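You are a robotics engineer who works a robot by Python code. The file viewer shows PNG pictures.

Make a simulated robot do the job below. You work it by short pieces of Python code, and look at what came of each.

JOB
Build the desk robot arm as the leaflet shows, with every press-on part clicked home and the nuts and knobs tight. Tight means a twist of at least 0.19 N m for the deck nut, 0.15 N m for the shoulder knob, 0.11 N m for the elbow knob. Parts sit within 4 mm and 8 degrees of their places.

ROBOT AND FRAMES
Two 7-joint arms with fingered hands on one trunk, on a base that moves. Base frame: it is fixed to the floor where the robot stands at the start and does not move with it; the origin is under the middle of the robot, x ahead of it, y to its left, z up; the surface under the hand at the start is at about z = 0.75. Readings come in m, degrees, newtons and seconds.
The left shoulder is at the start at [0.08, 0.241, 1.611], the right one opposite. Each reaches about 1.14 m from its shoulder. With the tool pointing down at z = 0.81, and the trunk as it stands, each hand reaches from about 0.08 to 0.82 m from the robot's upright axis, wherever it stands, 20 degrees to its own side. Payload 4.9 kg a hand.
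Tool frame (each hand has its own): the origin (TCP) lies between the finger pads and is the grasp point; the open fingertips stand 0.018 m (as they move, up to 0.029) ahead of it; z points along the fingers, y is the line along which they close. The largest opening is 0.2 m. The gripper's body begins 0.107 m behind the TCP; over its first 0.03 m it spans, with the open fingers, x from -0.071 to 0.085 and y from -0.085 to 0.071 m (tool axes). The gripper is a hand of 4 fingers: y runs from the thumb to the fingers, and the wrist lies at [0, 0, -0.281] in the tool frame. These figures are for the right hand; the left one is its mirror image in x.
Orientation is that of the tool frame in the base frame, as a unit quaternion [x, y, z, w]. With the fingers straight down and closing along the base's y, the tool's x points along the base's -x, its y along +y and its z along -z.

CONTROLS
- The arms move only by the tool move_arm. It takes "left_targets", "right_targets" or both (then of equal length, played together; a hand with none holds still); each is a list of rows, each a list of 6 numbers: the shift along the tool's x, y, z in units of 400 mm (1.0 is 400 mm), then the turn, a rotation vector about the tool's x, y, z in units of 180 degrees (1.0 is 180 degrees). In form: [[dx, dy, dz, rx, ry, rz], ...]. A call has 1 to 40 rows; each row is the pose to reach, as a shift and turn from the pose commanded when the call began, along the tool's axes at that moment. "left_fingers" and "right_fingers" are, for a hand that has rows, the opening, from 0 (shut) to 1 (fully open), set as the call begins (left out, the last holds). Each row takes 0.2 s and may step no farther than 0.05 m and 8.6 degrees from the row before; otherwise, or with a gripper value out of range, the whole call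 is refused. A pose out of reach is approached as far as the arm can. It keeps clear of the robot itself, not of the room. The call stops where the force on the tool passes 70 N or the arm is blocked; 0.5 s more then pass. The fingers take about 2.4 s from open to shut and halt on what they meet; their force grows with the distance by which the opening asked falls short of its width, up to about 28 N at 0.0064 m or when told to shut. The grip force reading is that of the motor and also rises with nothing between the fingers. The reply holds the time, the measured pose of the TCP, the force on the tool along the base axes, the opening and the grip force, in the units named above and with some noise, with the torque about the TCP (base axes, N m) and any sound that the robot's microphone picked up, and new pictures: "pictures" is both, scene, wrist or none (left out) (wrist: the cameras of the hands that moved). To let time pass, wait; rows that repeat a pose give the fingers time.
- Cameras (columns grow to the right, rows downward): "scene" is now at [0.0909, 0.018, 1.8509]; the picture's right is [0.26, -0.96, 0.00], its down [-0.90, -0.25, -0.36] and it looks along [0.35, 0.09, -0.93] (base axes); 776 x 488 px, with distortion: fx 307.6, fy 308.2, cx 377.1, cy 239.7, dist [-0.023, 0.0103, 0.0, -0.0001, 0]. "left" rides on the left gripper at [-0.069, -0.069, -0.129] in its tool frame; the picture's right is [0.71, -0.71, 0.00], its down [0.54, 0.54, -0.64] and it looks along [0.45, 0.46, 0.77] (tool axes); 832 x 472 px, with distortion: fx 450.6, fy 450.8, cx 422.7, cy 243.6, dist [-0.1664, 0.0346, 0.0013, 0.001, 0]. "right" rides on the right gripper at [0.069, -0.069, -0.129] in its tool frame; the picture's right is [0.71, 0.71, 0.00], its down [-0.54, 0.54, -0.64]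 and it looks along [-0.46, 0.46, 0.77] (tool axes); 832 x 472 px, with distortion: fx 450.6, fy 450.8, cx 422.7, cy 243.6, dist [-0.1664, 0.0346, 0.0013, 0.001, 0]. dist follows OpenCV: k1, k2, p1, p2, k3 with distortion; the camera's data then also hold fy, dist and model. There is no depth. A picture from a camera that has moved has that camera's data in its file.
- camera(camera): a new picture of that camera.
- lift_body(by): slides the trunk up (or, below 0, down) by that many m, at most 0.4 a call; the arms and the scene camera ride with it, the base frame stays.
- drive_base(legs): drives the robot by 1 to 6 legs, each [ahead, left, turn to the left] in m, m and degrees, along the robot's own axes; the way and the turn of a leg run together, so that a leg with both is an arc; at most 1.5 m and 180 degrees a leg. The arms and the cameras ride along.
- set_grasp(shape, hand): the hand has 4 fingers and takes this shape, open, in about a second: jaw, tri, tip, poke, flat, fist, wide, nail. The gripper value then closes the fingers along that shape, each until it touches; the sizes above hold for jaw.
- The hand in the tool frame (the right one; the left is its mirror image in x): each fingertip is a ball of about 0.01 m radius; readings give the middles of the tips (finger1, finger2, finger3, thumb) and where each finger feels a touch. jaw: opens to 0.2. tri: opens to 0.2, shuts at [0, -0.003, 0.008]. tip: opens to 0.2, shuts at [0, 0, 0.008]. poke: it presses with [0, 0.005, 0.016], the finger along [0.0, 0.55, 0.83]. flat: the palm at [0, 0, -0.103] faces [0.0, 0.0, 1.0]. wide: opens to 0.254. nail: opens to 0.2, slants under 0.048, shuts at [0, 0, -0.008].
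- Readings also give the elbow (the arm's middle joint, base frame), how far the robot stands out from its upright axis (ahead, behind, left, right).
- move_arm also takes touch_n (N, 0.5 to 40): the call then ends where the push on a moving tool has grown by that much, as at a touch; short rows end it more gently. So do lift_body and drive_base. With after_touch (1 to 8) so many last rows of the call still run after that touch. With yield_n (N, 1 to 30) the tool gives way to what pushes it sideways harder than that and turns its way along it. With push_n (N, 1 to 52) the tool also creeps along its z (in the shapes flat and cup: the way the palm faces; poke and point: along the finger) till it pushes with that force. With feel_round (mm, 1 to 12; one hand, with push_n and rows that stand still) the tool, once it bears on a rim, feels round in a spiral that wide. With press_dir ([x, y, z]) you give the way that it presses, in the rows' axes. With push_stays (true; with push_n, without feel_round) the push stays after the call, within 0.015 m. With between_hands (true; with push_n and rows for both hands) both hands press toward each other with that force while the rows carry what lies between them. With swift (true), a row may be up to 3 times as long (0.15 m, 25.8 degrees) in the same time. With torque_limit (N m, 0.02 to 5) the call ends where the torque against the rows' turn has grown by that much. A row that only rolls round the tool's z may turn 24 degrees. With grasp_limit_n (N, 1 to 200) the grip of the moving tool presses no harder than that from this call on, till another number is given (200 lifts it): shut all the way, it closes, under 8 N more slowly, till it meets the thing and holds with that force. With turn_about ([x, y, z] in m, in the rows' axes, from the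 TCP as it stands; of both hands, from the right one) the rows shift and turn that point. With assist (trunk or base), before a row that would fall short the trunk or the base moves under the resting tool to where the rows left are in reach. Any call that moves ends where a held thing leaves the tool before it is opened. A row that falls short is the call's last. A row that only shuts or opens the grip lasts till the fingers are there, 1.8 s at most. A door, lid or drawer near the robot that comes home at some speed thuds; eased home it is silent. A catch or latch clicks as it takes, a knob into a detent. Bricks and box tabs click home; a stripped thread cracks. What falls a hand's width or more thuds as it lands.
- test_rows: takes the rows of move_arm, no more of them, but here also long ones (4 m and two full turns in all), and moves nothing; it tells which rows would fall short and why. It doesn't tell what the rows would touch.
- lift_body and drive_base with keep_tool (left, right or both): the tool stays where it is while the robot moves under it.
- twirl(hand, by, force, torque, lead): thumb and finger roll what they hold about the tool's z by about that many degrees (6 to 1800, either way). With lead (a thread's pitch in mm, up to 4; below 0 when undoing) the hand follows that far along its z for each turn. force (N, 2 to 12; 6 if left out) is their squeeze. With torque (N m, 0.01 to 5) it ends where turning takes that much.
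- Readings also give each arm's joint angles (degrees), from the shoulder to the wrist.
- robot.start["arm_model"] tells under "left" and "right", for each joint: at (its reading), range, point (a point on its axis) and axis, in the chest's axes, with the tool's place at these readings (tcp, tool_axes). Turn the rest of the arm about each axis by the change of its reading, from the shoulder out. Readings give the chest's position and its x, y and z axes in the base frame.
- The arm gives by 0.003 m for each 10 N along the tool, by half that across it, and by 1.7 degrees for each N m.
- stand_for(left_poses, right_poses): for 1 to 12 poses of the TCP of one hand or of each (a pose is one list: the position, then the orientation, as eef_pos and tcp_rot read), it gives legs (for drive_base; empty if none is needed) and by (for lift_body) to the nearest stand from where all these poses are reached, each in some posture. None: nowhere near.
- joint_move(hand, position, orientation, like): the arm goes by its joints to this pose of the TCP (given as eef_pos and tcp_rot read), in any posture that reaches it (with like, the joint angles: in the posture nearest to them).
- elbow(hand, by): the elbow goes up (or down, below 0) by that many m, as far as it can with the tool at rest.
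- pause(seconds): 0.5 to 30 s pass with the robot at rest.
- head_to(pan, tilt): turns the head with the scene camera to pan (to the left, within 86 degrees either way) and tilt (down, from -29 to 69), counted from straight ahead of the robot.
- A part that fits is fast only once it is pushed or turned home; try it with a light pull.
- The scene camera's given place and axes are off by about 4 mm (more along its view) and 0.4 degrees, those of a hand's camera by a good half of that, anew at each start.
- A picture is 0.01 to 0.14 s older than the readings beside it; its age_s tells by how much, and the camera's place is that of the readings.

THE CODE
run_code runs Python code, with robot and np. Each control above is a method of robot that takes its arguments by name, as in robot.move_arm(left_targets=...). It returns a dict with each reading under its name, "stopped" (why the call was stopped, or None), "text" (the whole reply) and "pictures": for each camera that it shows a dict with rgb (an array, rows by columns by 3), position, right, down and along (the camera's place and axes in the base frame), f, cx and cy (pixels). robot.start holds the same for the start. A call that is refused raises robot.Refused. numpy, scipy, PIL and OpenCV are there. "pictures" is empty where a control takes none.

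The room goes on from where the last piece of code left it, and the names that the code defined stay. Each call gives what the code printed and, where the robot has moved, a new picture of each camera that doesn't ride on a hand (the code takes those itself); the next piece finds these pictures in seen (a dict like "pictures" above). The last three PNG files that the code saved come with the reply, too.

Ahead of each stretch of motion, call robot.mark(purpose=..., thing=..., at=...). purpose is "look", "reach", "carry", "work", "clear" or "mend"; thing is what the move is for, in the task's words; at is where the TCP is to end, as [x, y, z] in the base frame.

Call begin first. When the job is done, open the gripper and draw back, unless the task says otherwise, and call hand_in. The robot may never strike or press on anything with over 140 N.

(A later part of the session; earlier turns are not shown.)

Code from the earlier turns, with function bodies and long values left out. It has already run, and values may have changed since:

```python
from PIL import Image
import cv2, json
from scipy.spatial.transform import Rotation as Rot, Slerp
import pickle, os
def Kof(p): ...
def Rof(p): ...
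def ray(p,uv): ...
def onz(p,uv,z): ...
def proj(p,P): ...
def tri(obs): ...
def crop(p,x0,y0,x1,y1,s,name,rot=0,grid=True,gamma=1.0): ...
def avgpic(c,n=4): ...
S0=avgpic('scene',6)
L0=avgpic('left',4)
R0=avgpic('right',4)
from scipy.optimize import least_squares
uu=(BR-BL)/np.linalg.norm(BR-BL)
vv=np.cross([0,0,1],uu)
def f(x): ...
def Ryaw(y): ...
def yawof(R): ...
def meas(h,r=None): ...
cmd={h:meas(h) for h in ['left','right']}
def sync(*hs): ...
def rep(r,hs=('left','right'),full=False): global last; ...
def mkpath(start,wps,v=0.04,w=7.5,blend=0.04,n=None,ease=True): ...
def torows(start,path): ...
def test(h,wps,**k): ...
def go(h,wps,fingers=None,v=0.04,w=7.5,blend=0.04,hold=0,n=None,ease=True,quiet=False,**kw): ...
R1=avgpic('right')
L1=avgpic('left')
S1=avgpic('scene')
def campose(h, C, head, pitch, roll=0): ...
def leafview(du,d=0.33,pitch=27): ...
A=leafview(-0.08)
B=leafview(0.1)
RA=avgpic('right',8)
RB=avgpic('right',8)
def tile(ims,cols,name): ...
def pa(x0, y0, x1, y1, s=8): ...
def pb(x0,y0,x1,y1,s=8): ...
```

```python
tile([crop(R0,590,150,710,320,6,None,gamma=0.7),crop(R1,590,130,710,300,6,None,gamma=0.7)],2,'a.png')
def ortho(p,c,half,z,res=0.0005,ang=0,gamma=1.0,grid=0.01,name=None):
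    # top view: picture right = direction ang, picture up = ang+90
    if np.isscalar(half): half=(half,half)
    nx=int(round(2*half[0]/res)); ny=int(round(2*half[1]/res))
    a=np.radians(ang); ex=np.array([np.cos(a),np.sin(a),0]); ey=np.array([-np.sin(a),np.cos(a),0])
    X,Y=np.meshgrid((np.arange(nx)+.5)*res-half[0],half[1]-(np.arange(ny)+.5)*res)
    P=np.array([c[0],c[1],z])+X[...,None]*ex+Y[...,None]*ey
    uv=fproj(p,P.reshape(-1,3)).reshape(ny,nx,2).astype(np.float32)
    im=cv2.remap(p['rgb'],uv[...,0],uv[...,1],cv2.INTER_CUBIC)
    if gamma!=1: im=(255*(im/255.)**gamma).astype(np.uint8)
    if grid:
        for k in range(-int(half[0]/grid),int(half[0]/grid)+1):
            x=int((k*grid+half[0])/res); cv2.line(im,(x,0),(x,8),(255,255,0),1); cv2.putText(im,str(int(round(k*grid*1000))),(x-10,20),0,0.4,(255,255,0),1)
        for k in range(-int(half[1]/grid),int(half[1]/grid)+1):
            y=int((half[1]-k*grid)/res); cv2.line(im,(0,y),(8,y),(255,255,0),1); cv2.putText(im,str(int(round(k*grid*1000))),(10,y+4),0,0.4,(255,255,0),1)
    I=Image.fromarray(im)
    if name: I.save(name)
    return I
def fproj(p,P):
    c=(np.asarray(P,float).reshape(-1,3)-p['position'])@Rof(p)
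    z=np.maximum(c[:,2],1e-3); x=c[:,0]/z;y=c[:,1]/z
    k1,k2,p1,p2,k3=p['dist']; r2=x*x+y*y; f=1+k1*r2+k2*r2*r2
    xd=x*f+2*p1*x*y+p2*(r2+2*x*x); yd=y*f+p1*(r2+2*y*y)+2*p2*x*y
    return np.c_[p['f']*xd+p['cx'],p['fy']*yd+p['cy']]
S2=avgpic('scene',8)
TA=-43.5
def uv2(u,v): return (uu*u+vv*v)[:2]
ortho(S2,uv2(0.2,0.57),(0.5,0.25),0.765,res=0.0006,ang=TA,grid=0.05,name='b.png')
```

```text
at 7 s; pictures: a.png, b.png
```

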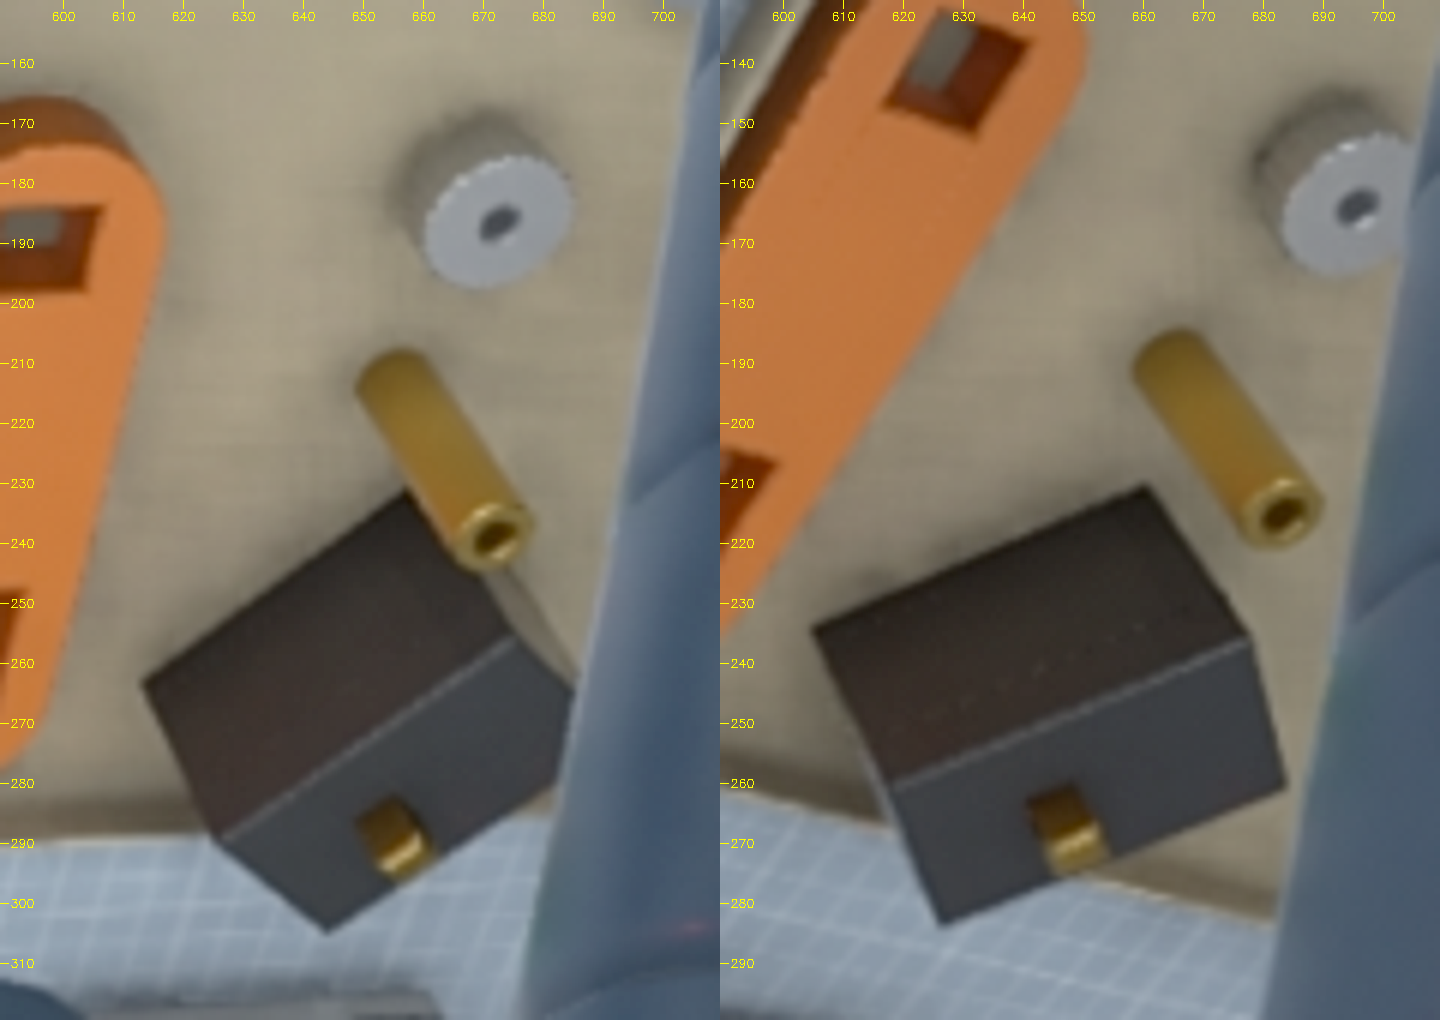

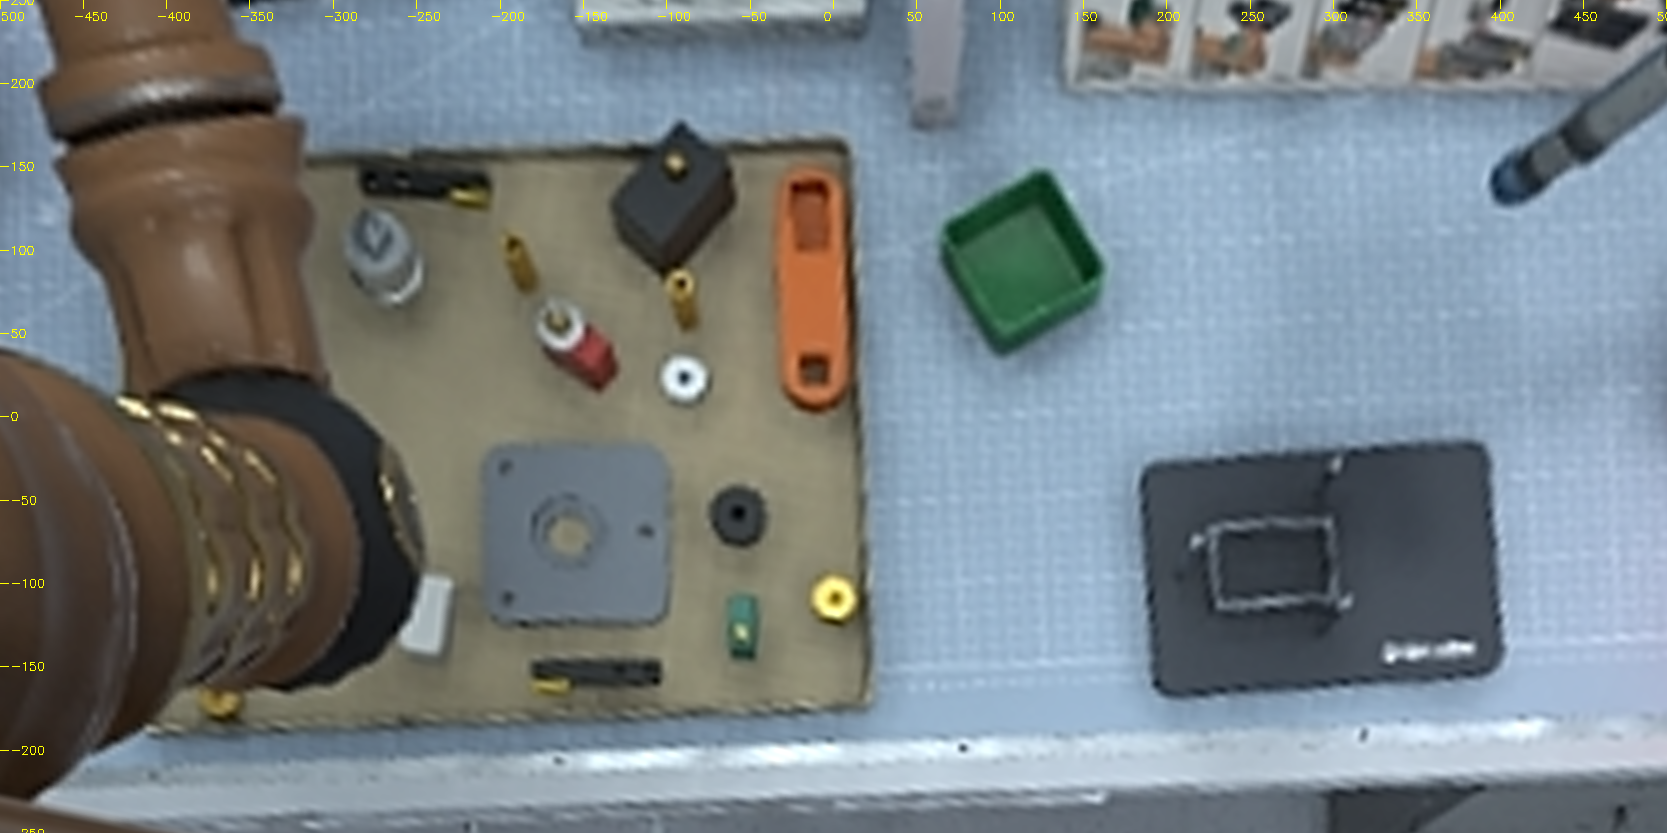

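```python
pts0={'b1':((613.3,263.5),(604.8,234.5)),'t1':((626.2,289.8),(618,261)),'t2':((674.8,255.5),(677.8,235.5)),'t3':((644,305),(626.3,284)),'b2':((657.5,231.3),(660.3,210.3))}
for k,(a,b) in pts0.items(): print(k,tri([(R0,a),(R1,b)]))
robot.mark(purpose='reach',thing='base servo',at=[0.562,0.42,0.79])
r=robot.set_grasp(shape='tip',hand='left'); rep(r,['left']); print(r['left_fingertips'])
L2=avgpic('left'); crop(L2,0,0,832,472,2,'a.png')
```

```text
b1 (array([0.5968, 0.3928, 0.7607]), [array([-0.2146, -0.2107]), array([0.1671, 0.2676])])
t1 (array([0.5962, 0.3943, 0.8008]), [array([-0.1894, -0.1986]), array([0.1493, 0.2473])])
t2 (array([0.5358, 0.3849, 0.8027]), [array([-0.214 , -0.2147]), array([0.1655, 0.2632])])
t3 (array([0.593 , 0.4301, 0.8019]), [array([-0.22  , -0.2406]), array([0.172 , 0.2931])])
b2 (array([0.5377, 0.381 , 0.7659]), [array([-0.3415, -0.3231]), array([0.2613, 0.4049])])
t 7.6 stopped: None
left [0.4642 0.5689 1.0417] yaw 20.15 z [-0.0016 -0.0023 -1.    ] F [0.2, 0.2, -0.4] M [-0.01, -0.01, 0.03] open 0.1999 grip 0.0
[[-0.1427, 0.0005, -0.0098], [0.0001, 0.11, 0.0079], [0.1429, 0.0002, -0.0095], [0.0007, -0.1097, 0.0075]]
at 8 s; pictures: scene, a.png
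```

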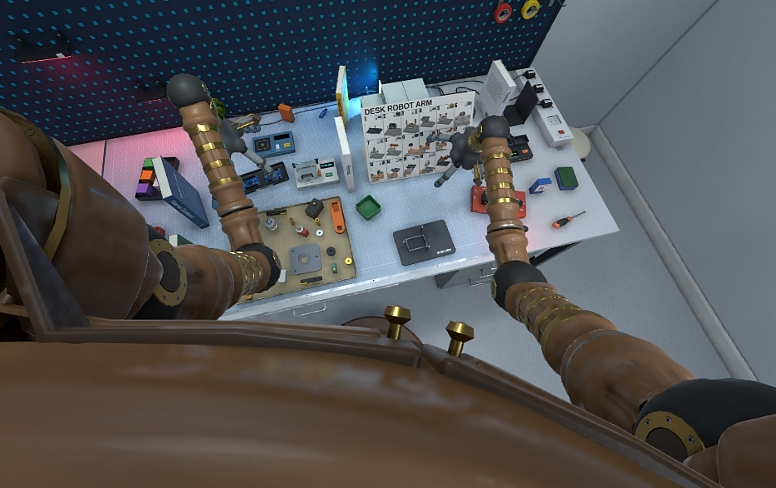

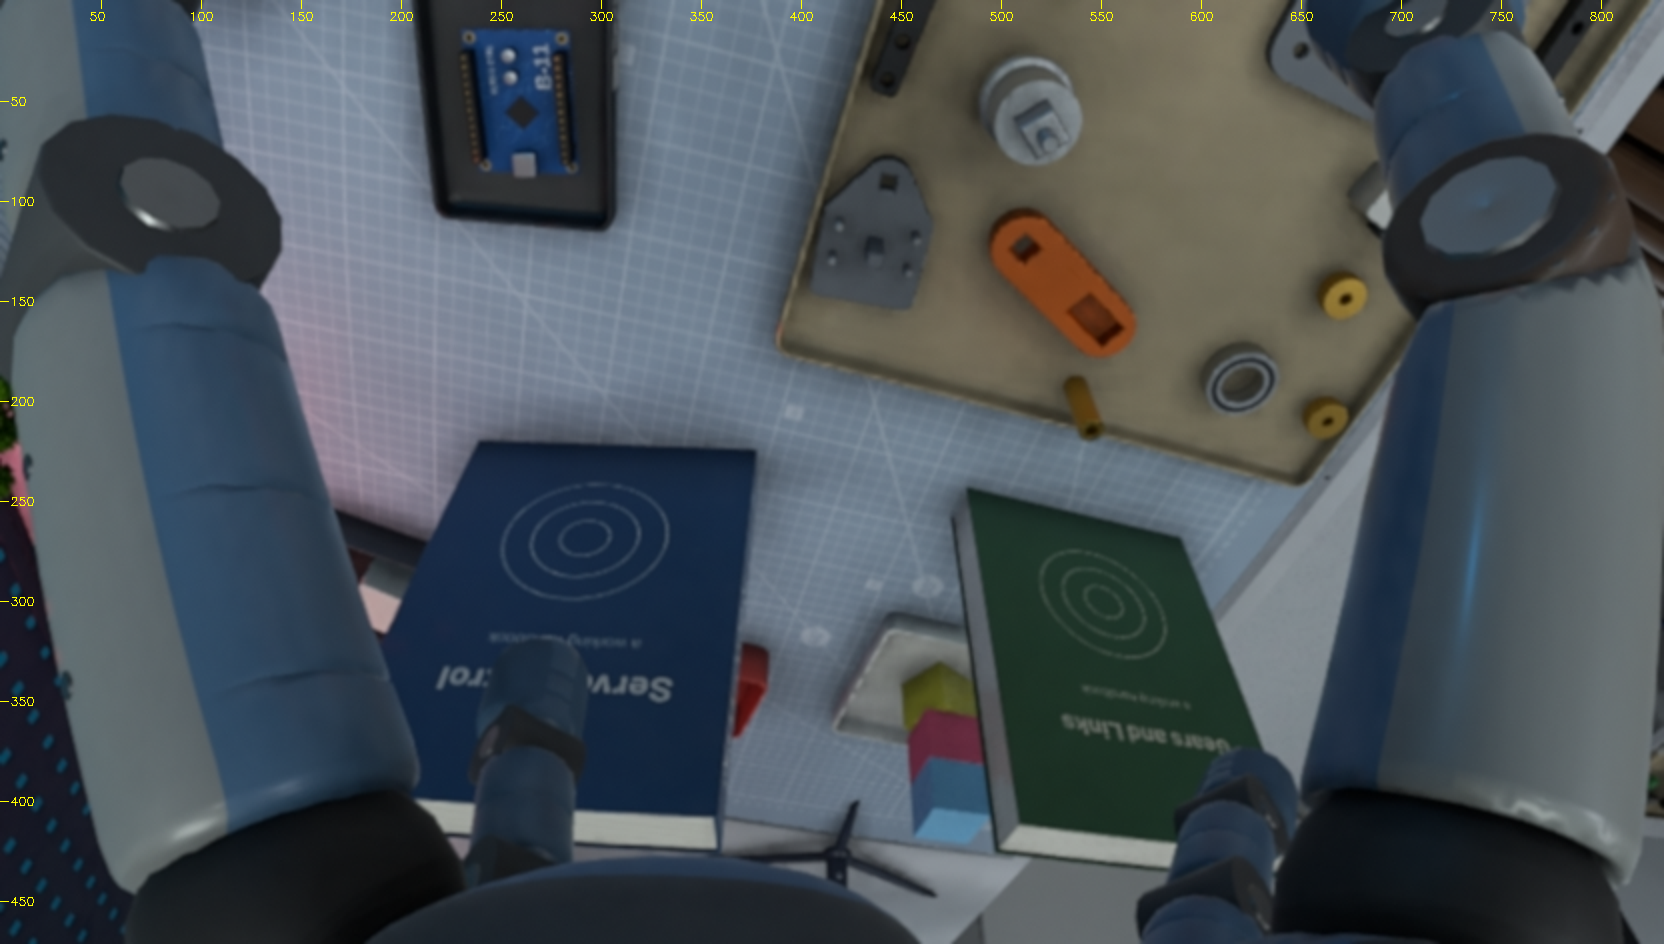

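```python
tile([crop(R0,480,290,690,420,4,None,gamma=0.8),crop(R1,470,260,680,390,4,None,gamma=0.8),crop(S2,280,135,364,195,10,None),crop(S0,268,140,352,200,10,None)],2,'a.png')
```

```text
at 8 s; pictures: a.png
```

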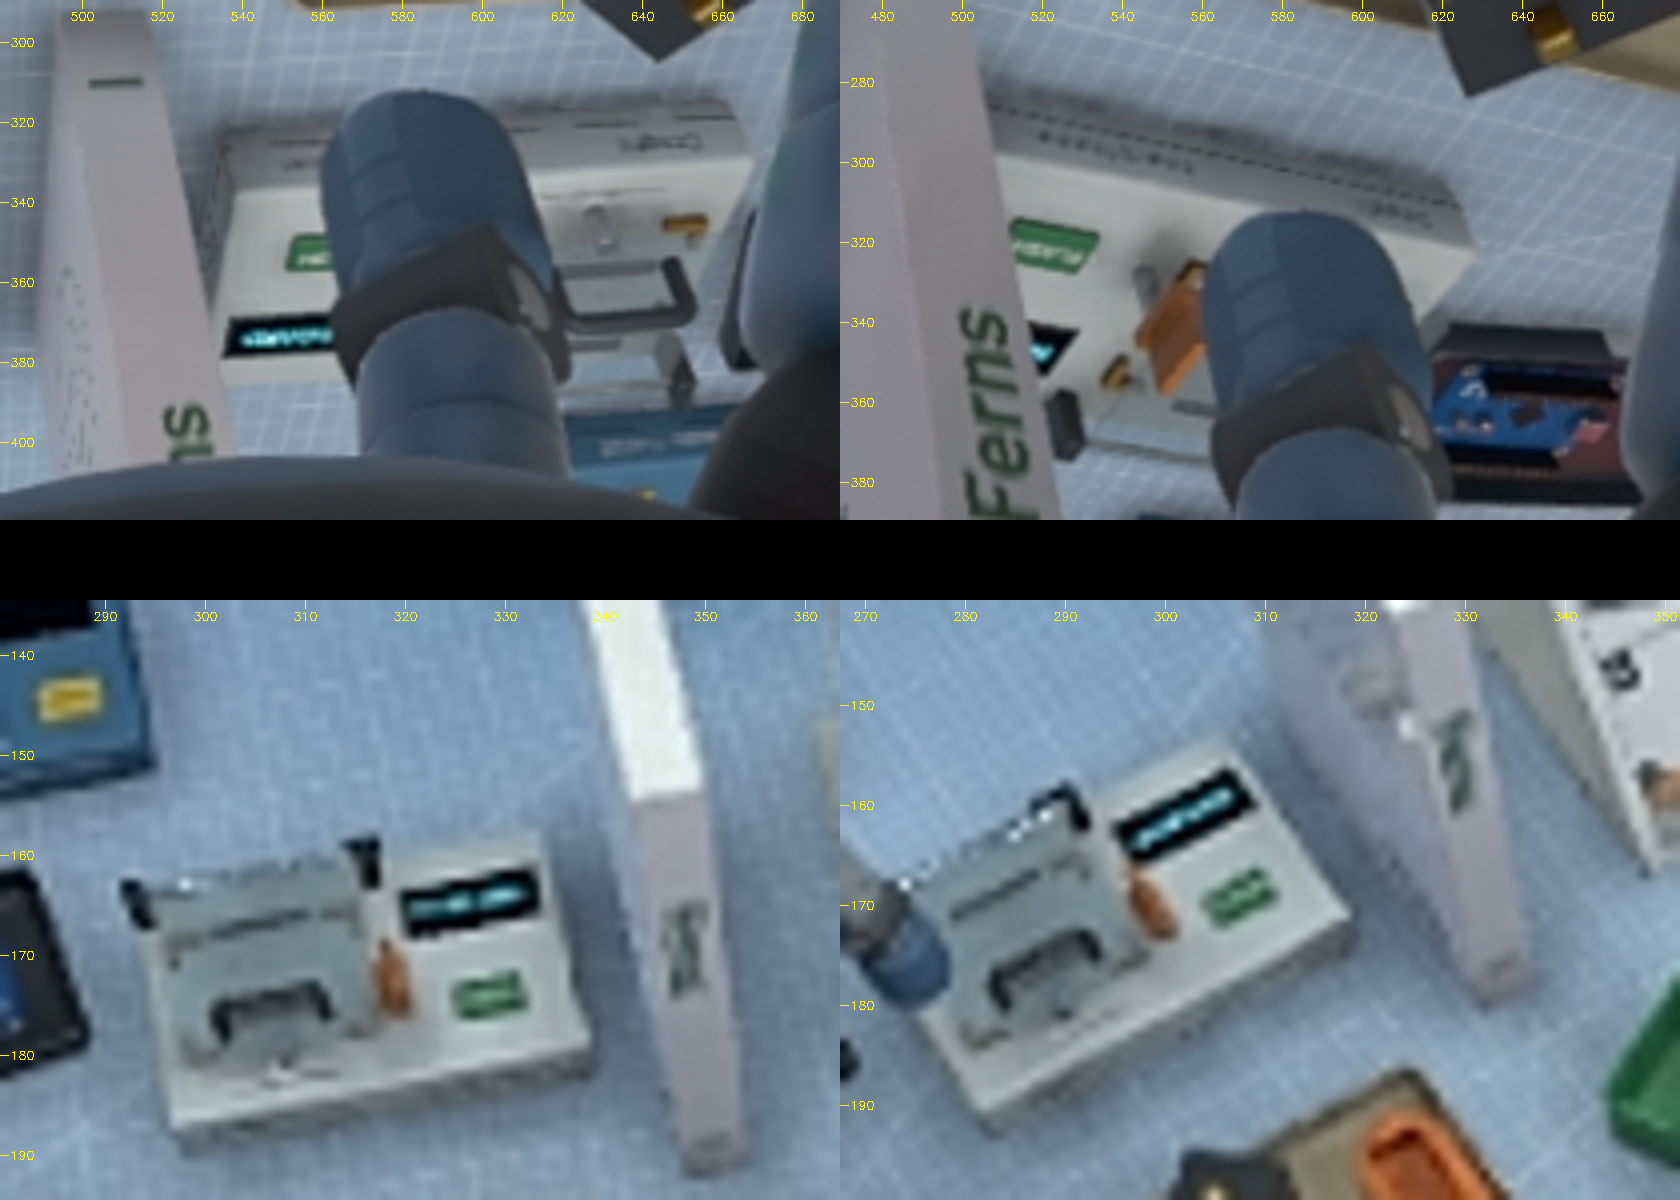

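```python
def UV(P): P=np.array(P); return np.array([P@uu if len(P)==3 else P@uu[:2], P@vv if len(P)==3 else P@vv[:2]])
X,e=tri([(R0,(668,330)),(R1,(629,322))]);print(X,UV(X),e)
for z in [X[2]]:
    P=onz(R0,(537.5,337),z);print('front right top',P,UV(P))
    P=onz(R0,(556,352),z);print('button',P,UV(P))
P=onz(R0,(535,322),0.759);print('front right bottom',P,UV(P))
P=onz(R1,(498,237),0.759);print('book front left',P,UV(P))
print('book top',tri([(S2,(342.8,154.5)),(S0,(323.3,140.5))]))
def P3(u,v,z): return uu*u+vv*v+np.array([0,0,z])
park=campose('right',P3(0.80,0.06,0.98),82.7,17)
print(park[0],UV(park[0]))
sync()
test('right',[(P3(0.68,0.45,0.96),Rot.concatenate([cmd['right'][1],park[1]]).mean()),park])
servo_c=np.array([0.5644,0.4075])
Lw=[([0.50,0.49,1.05],Ryaw(-70)),([0.555,0.415,1.04],Ryaw(-165)),([servo_c[0],servo_c[1],0.99],Ryaw(-172)),([servo_c[0],servo_c[1],0.885],Ryaw(-172))]
test('left',Lw,w=8.3)
```

```text
[0.5957 0.516  0.787 ] [0.0763 0.7844] [array([-0.4559, -0.5254]), array([0.3493, 0.6205])]
front right top [0.7164 0.4061 0.787 ] [0.2395 0.7879]
button [0.7176 0.4482 0.787 ] [0.2114 0.8192]
front right bottom [0.7183 0.4124 0.759 ] [0.2366 0.7938]
book front left [0.7012 0.3495 0.759 ] [0.2675 0.7364]
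book top (array([0.6929, 0.3651, 1.0163]), [array([-0.2663, -0.7423]), array([0.4553, 0.6428])])
[ 0.6406 -0.3568  0.925 ] [0.7101 0.1827]
16 every row is in reach
right fingertips at the last pose, as now bent (base frame): [[0.557, -0.408, 0.873], [0.573, -0.28, 0.958], [0.726, -0.299, 0.958], [0.711, -0.428, 0.873]]
29 every row is in reach
left fingertips at the last pose, as now bent (base frame): [[0.423, 0.387, 0.897], [0.58, 0.297, 0.879], [0.706, 0.426, 0.897], [0.55, 0.515, 0.879]]
at 8 s; pictures: scene
```

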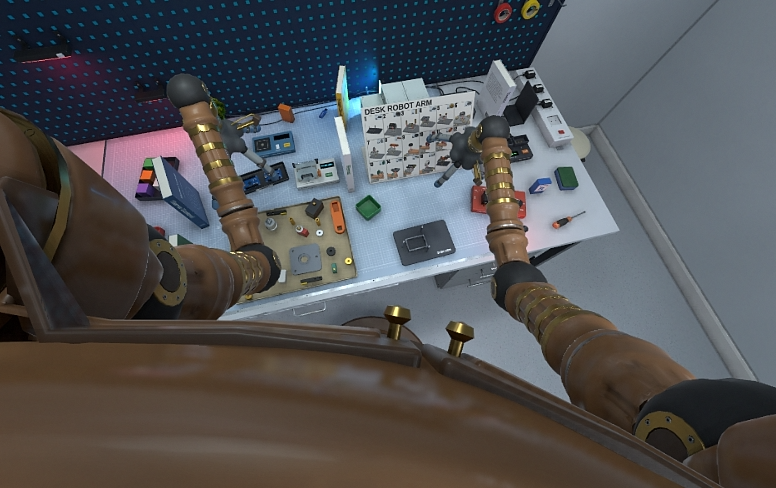

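```python
def go2(lw,rw,lf=None,rf=None,v=0.04,w=8.0,blend=0.04,hold=0,**kw):
    pl=mkpath(cmd['left'],lw,v,w,blend); pr=mkpath(cmd['right'],rw,v,w,blend)
    N=max(len(pl),len(pr))+hold
    pl+=[pl[-1]]*(N-len(pl)); pr+=[pr[-1]]*(N-len(pr))
    while pl:
        a,pl=pl[:40],pl[40:]; b,pr=pr[:40],pr[40:]
        k=dict(left_targets=torows(cmd['left'],a),right_targets=torows(cmd['right'],b))
        if lf is not None:k['left_fingers']=float(lf)
        if rf is not None:k['right_fingers']=float(rf)
        r=robot.move_arm(**k,**kw); globals()['last']=r
        if r['stopped']: sync(); break
        cmd['left']=a[-1];cmd['right']=b[-1]
    rep(r); return r
Lw=[([0.50,0.49,1.06],Ryaw(-70)),([0.555,0.415,1.055],Ryaw(-166)),([servo_c[0],servo_c[1],1.0],Ryaw(-172)),([servo_c[0],servo_c[1],0.885],Ryaw(-172))]
Rw=[(P3(0.68,0.45,0.96),Rot.concatenate([cmd['right'][1],park[1]]).mean()),park]
robot.mark(purpose='reach',thing='base servo',at=[0.5644,0.4075,0.802])
r=go2(Lw,Rw,lf=0.29,w=8.3)
print(r['left_fingertips'],r['left_joint angles'],r['right_joint angles'])
L3=avgpic('left');R3=avgpic('right')
crop(L3,0,0,832,472,2,'a.png');crop(R3,0,0,832,472,2,'b.png')
```

```text
t 14.3 stopped: None
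left [0.5649 0.407  0.8873] yaw -171.98 z [-0.0024  0.0058 -1.    ] F [-0.3, 0.6, 0.6] M [0.03, 0.0, -0.01] open 0.0588 grip 0.1
right [ 0.6414 -0.3583  0.9224] yaw 42.61 z [ 0.0712  0.5405 -0.8383] F [-0.6, 0.1, 0.0] M [-0.04, -0.01, -0.06] open 0.2 grip 0.1
  > left joints allow a turn about the tool's z of: [50.0, -360.0]
  > right joints allow a turn about the tool's z of: [340.0, -30.0]
[[-0.1451, 0.0003, -0.012], [-0.0003, 0.0389, 0.0091], [0.1443, 0.0001, -0.0119], [-0.0001, -0.0391, 0.0076]] [-46.8, 11.1, 72.2, 91.5, -10.8, -94.6, -128.1] [31.3, -15.6, 15.5, 109.3, 36.4, -103.4, -148.5]
at 14 s; pictures: scene, a.png, b.png
```

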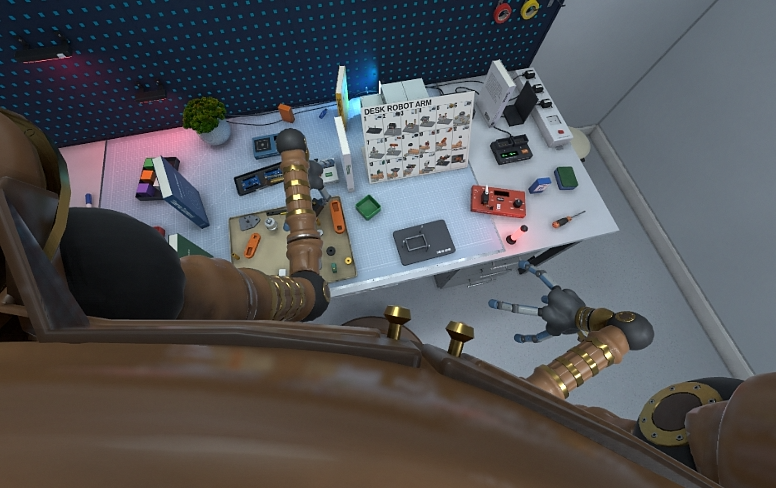

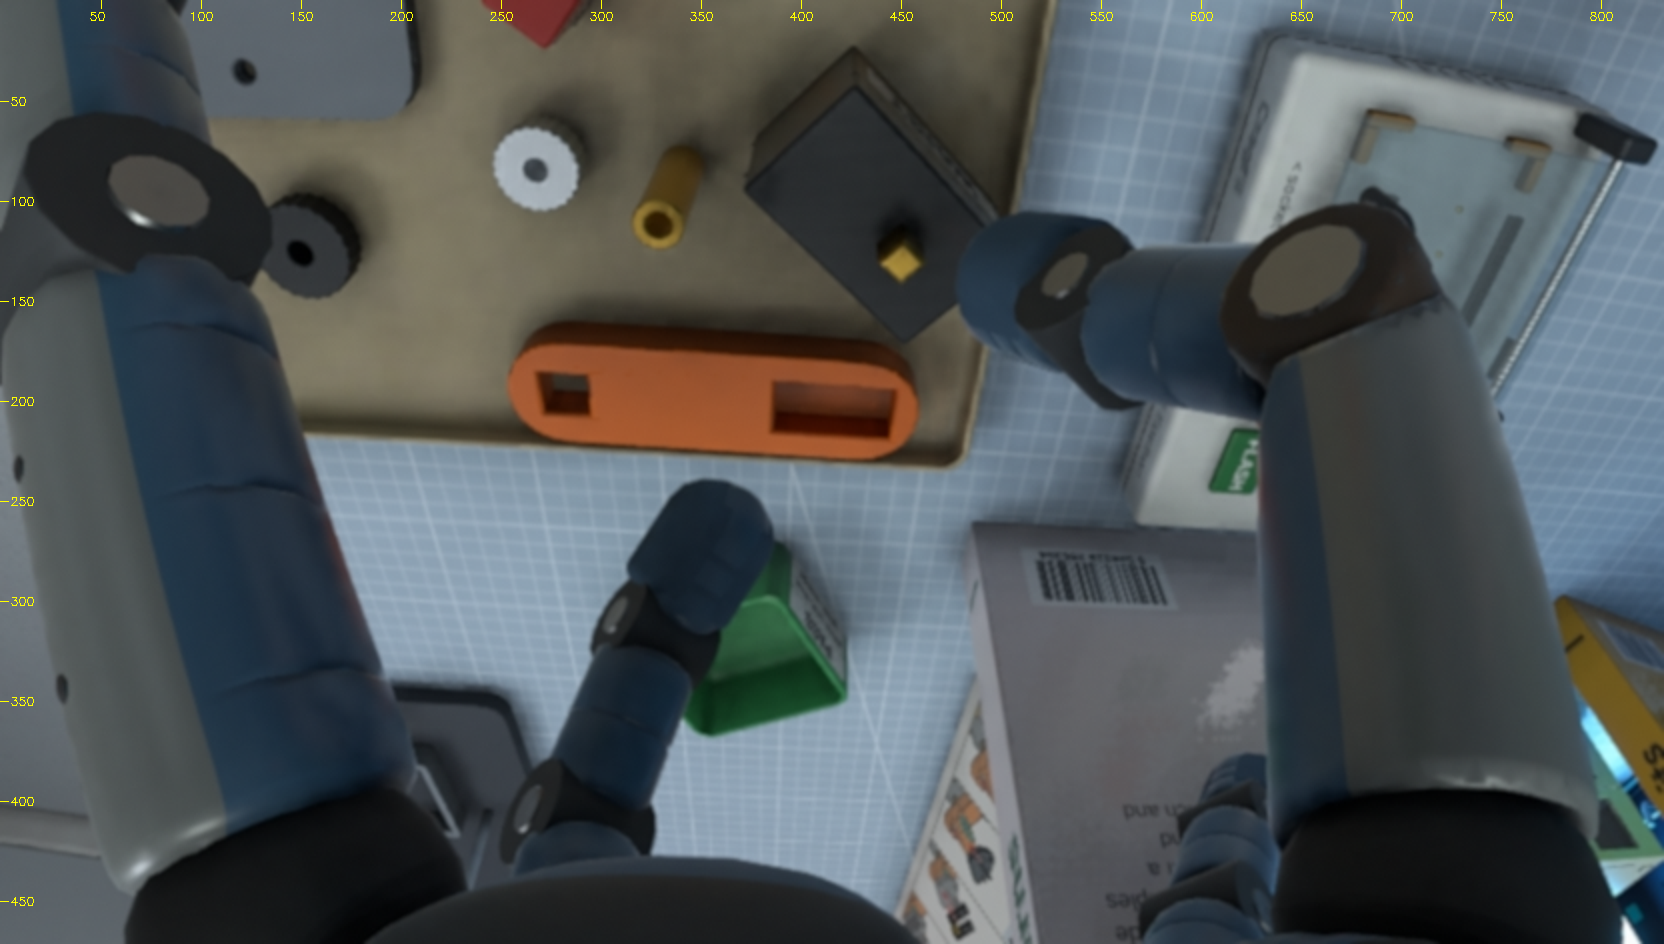

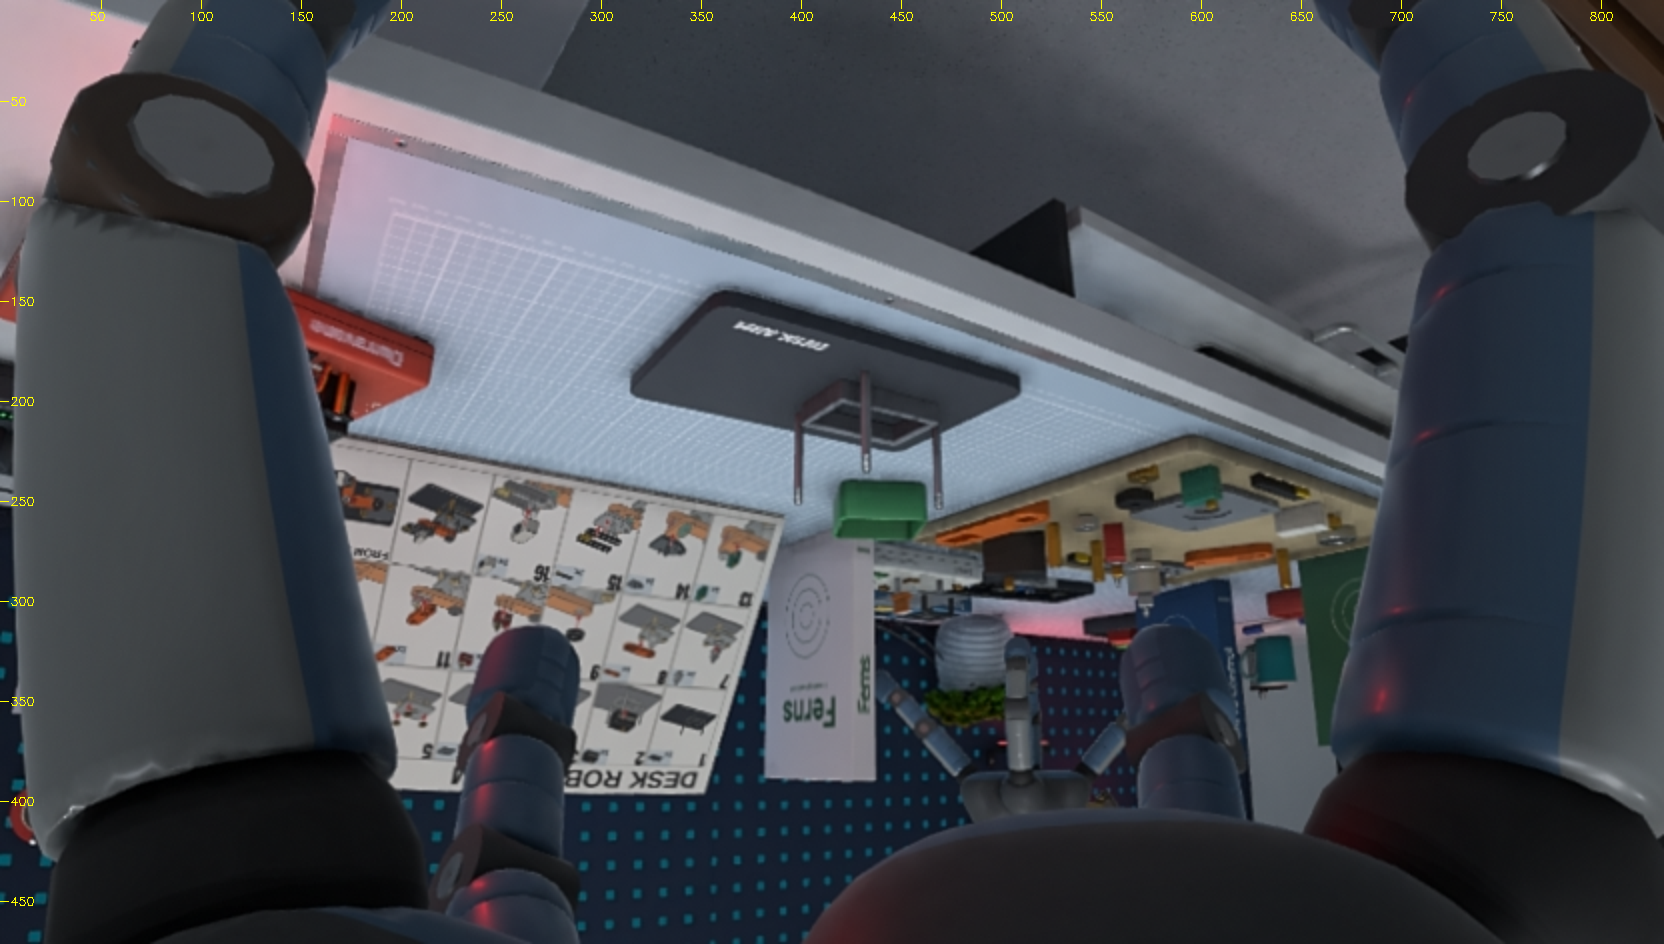

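```python
from scipy.ndimage import map_coordinates, gaussian_filter
CAL={'left':np.zeros(6),'right':np.zeros(6)}
VIEWS={}
def addview(n,p,h):
    p['hand']=h; p['name']=n
    if 'pos0' not in p: p['pos0']=np.array(p['position']); p['R0']=Rof(p)
    VIEWS[n]=p; applycal(p); return p
def applycal(p,c=None):
    c=CAL[p['hand']] if c is None else c
    R=p['R0']@Rot.from_rotvec(c[3:]).as_matrix()
    p['position']=p['pos0']+p['R0']@c[:3]; p['right'],p['down'],p['along']=R.T
    return p
for n in ['L0','L1','L2','L3','R0','R1','RA','RB','R3']: addview(n,globals()[n],'left' if n[0]=='L' else 'right')
def rz(a): a=np.radians(a); return np.array([[np.cos(a),-np.sin(a),0],[np.sin(a),np.cos(a),0],[0,0,1]])
# shapes: return (points, tangents) in local coordinates
def circ(r,z=0,c=(0,0),n=36,a0=0,a1=360):
    t=np.radians(np.linspace(a0,a1,n,endpoint=False))
    return np.c_[c[0]+r*np.cos(t),c[1]+r*np.sin(t),np.full(n,z)],np.c_[-np.sin(t),np.cos(t),0*t]
def seg(a,b,n=12,m=0.12):
    a=np.array(a,float);b=np.array(b,float);t=np.linspace(m,1-m,n)[:,None]
    return a+(b-a)*t,np.tile((b-a)/np.linalg.norm(b-a),(n,1))
def cat(*s): return np.vstack([x[0] for x in s]),np.vstack([x[1] for x in s])
def rect(L,W,z=0,c=(0,0),n=12,m=0.12,sides=(0,1,2,3)):
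    C=[(c[0]-L/2,c[1]-W/2,z),(c[0]+L/2,c[1]-W/2,z),(c[0]+L/2,c[1]+W/2,z),(c[0]-L/2,c[1]+W/2,z)]
    return cat(*[seg(C[i],C[(i+1)%4],n,m) for i in sides])
def place(s,q):
    R=rz(q.get('a',0))
    if 'tx' in q: R=Rot.from_rotvec(np.radians([q['tx'],q['ty'],0])).as_matrix()@R
    return s[0]@R.T+np.array([q['x'],q['y'],q['z']]),s[1]@R.T
def findedges(p,P,T,r,thr=2.0):
    if 'sm' not in p: p['sm']=gaussian_filter(255*(p['rgb']/255.)**1.0,(0.6,0.6,0))
    uv=fproj(p,P); t=fproj(p,P+T*1e-4)-uv; t/=np.linalg.norm(t,axis=1,keepdims=True)+1e-12; nrm=np.c_[-t[:,1],t[:,0]]
    s=np.arange(-r-1,r+1.01,0.25)
    prof=0
    for o in (-1,0,1):
        Q=uv[:,None,:]+s[None,:,None]*nrm[:,None,:]+o*t[:,None,:]
        prof=prof+np.stack([map_coordinates(p['sm'][...,c],[Q[...,1],Q[...,0]],order=1,mode='nearest') for c in range(3)],-1)/3
    g=np.linalg.norm(prof[:,4:]-prof[:,:-4],axis=2)/np.sqrt(3); sc=s[2:-2]
    from scipy.ndimage import gaussian_filter1d
    g=gaussian_filter1d(g,1.5,axis=1)
    ismax=np.zeros_like(g,bool); ismax[:,1:-1]=(g[:,1:-1]>=g[:,:-2])&(g[:,1:-1]>g[:,2:])
    score=np.where(ismax,g*np.exp(-0.5*(sc/(r*0.9))**2),0)
    k=np.clip(score.argmax(1),1,len(sc)-2); i=np.arange(len(P))
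    a,b,c=g[i,k-1],g[i,k],g[i,k+1]; d=np.clip(0.5*(a-c)/np.minimum(a-2*b+c,-1e-9),-1,1)
    off=sc[k]+d*0.25
    ok=(score.max(1)>0)&(b>thr)&(uv[:,0]>3)&(uv[:,0]<p['rgb'].shape[1]-4)&(uv[:,1]>3)&(uv[:,1]<p['rgb'].shape[0]-4)
    if 'mask' in p:
        ok&=~p['mask'][np.clip(uv[:,1].astype(int),0,471),np.clip(uv[:,0].astype(int),0,831)]
    return uv+off[:,None]*nrm,nrm,ok
def fit(ps,model,q,free,rs=(6,4,2.5,2),thr=2.0,verbose=True):
    if isinstance(ps,dict): ps=[ps]
    q=dict(q); free=free.split() if isinstance(free,str) else free
    sc=np.array([1.0 if k in('a','tx','ty') else 1e-3 for k in free])
    for r in rs:
        ob=[]
        for p in ps:
            P,T=place(model(q),q); ob.append((p,)+findedges(p,P,T,r,thr))
        def res(x):
            qq=dict(q); qq.update(zip(free,x*sc)); P,_=place(model(qq),qq)
            return np.concatenate([((fproj(p,P)-e)*n).sum(1)[ok] for p,e,n,ok in ob])
        s=least_squares(res,np.array([q[k] for k in free])/sc,loss='cauchy',f_scale=max(0.4,r/5),diff_step=1e-6,x_scale=1.0)
        q.update(zip(free,map(float,s.x*sc)))
    if verbose: print({k:round(v,2 if k in('a','tx','ty') else 5) for k,v in q.items()},'n',len(s.fun),'/',len(P)*len(ps),'med %.2f'%np.median(abs(s.fun)),'in %.2f'%np.mean(abs(s.fun)<0.8))
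    return q
def over(p,items,s=6,pad=15,gamma=0.75,name=None,box=None):
    uvs=[fproj(p,place(m(q),q)[0]) for m,q in items]; U=np.vstack(uvs)
    if box is None:
        x0,y0=np.maximum(U.min(0)-pad,0).astype(int); x1,y1=np.minimum(U.max(0)+pad,[p['rgb'].shape[1],p['rgb'].shape[0]]).astype(int)
    else: x0,y0,x1,y1=box
    a=np.array(crop(p,x0,y0,x1,y1,s,None,gamma=gamma))
    for uv,col in zip(uvs,[(255,0,0),(0,255,0),(0,255,255),(255,0,255)]*9):
        for u,v in uv: cv2.circle(a,(int(round((u-x0+.5)*s*16-8)),int(round((v-y0+.5)*s*16-8))),20,col,-1,cv2.LINE_AA,4)
    I=Image.fromarray(a)
    if name:I.save(name)
    return I
mcirc=lambda q:circ(q['r'])
mrect=lambda q:rect(q['L'],q['W'])
def qat(p,uv,z,**k):
    P=onz(p,uv,z); return dict(x=float(P[0]),y=float(P[1]),z=z,**k)
def xyz(q): return np.array([q['x'],q['y'],q['z']])
print(onz(L3,[(427,43),(372,94),(452,171)],0.802))
c=onz(L3,[(427,43),(452,171)],0.802).mean(0)
qs=fit(L3,mrect,dict(x=c[0],y=c[1],z=0.802,a=8,L=0.061,W=0.036),'x y a L W')
over(L3,[(mrect,qs)],name='a.png')
```

```text
[[0.5363 0.4334 0.802 ]
 [0.54   0.3968 0.802 ]
 [0.6004 0.4029 0.802 ]]
{'x': 0.56814, 'y': 0.41821, 'z': 0.802, 'a': 5.94, 'L': 0.0618, 'W': 0.03861} n 40 / 48 med 0.07 in 1.00
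at 14 s; pictures: a.png
```

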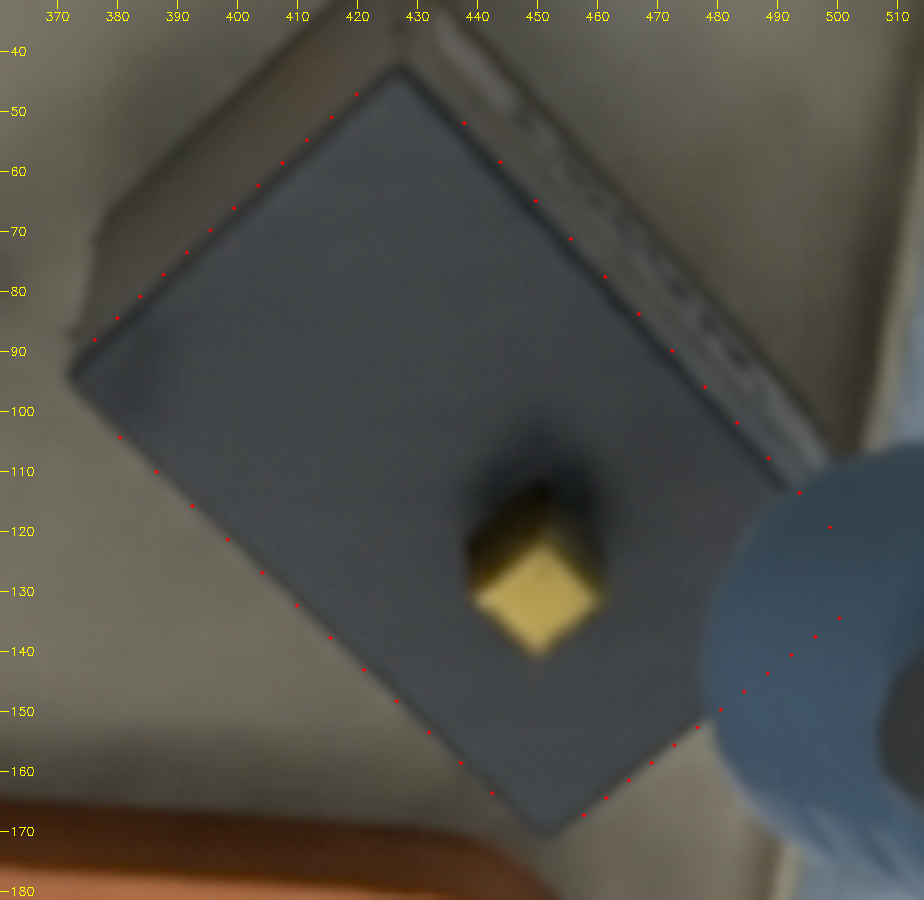

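```python
def marm(q):
    R=q['R'];D=q['D']
    return cat(circ(R,0,(0,0),12,100,270),circ(R,0,(D,0),12,-80,90),seg((0,R,0),(D,R,0),14,0.02),seg((0,-R,0),(D,-R,0),14,0.02),
               rect(q['s'],q['s'],0,(0,0),5,0.22),rect(q['pl'],q['pw'],0,(q['px'],0),7,0.18))
def corners(L,W,c=(0,0),z=0): return np.array([(c[0]+i*L/2,c[1]+j*W/2,z) for i,j in [(-1,-1),(1,-1),(1,1),(-1,1)]])
def loc(q,P): P=np.array(P,float).reshape(-1,3); return place((P,P),q)[0]
OBS={}
def addobs(name,p,uv): OBS.setdefault(name,{})[p['name']]=np.array(uv,float)
def obsq(name,p,q,P):
    for i,uv in enumerate(fproj(p,loc(q,P))): addobs(f'{name}{i}',p,uv)
ims=[]
for p,a,b in [(L3,(282.5,197),(416,205)),(R0,(596.5,191),(581,262)),(R1,(629,141.5),(581,217))]:
    A_=onz(p,a,0.775);B_=onz(p,b,0.775);d=B_-A_
    q=dict(x=A_[0],y=A_[1],z=0.775,a=np.degrees(np.arctan2(d[1],d[0])),R=0.019,D=0.1,s=0.017,pl=0.042,pw=0.022,px=np.linalg.norm(d))
    q=fit(p,marm,q,'x y a R D s pl pw px',rs=(4,3,2,2))
    obsq('uarm',p,q,[(0,0,0),(q['px'],0,0)]); ims.append(over(p,[(marm,q)],s=4))
tile(ims,3,'a.png')
ims=[]
for nm,z,r,lst in [('silver',0.773,0.0135,[(L3,(268.5,84)),(R0,(672.5,186.5))]),('spA',0.805,0.0062,[(L3,(329.5,111.5)),(R0,(671.5,239)),(R1,(683,215))]),('black',0.773,0.017,[(L3,(153,126)),(R0,(665.5,108))])]:
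    for p,uv in lst:
        q=fit(p,mcirc,qat(p,uv,z,r=r),'x y r',rs=(3,2,2)); obsq(nm,p,q,[(0,0,0)]); ims.append(over(p,[(mcirc,q)],s=6,pad=8))
tile(ims,4,'b.png')
tile([crop(R3,385,170,485,275,8,None),crop(R3,480,225,640,320,6,None)],2,'c.png')
```

```text
{'x': 0.56269, 'y': 0.29609, 'z': 0.775, 'a': 48.16, 'R': 0.01909, 'D': 0.09671, 's': 0.01644, 'pl': 0.03985, 'pw': 0.02048, 'px': 0.08794} n 100 / 100 med 0.17 in 1.00
{'x': 0.55836, 'y': 0.28425, 'z': 0.775, 'a': 48.03, 'R': 0.01952, 'D': 0.0986, 's': 0.01654, 'pl': 0.04019, 'pw': 0.02057, 'px': 0.08946} n 100 / 100 med 0.12 in 1.00
{'x': 0.55896, 'y': 0.28341, 'z': 0.775, 'a': 48.19, 'R': 0.01956, 'D': 0.09806, 's': 0.0167, 'pl': 0.04027, 'pw': 0.02051, 'px': 0.08924} n 100 / 100 med 0.12 in 1.00
{'x': 0.50522, 'y': 0.34681, 'z': 0.773, 'r': 0.01372} n 28 / 36 med 0.61 in 0.68
{'x': 0.50043, 'y': 0.334, 'z': 0.773, 'r': 0.01231} n 36 / 36 med 0.25 in 1.00
{'x': 0.53289, 'y': 0.3743, 'z': 0.805, 'r': 0.00612} n 36 / 36 med 0.12 in 1.00
{'x': 0.52912, 'y': 0.36216, 'z': 0.805, 'r': 0.00542} n 36 / 36 med 0.53 in 0.67
{'x': 0.53014, 'y': 0.35891, 'z': 0.805, 'r': 0.00689} n 35 / 36 med 0.19 in 0.91
{'x': 0.47432, 'y': 0.26717, 'z': 0.773, 'r': 0.01587} n 25 / 36 med 0.15 in 0.84
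{'x': 0.46857, 'y': 0.25558, 'z': 0.773, 'r': 0.01628} n 36 / 36 med 0.12 in 0.94
at 14 s; pictures: b.png, c.png
```

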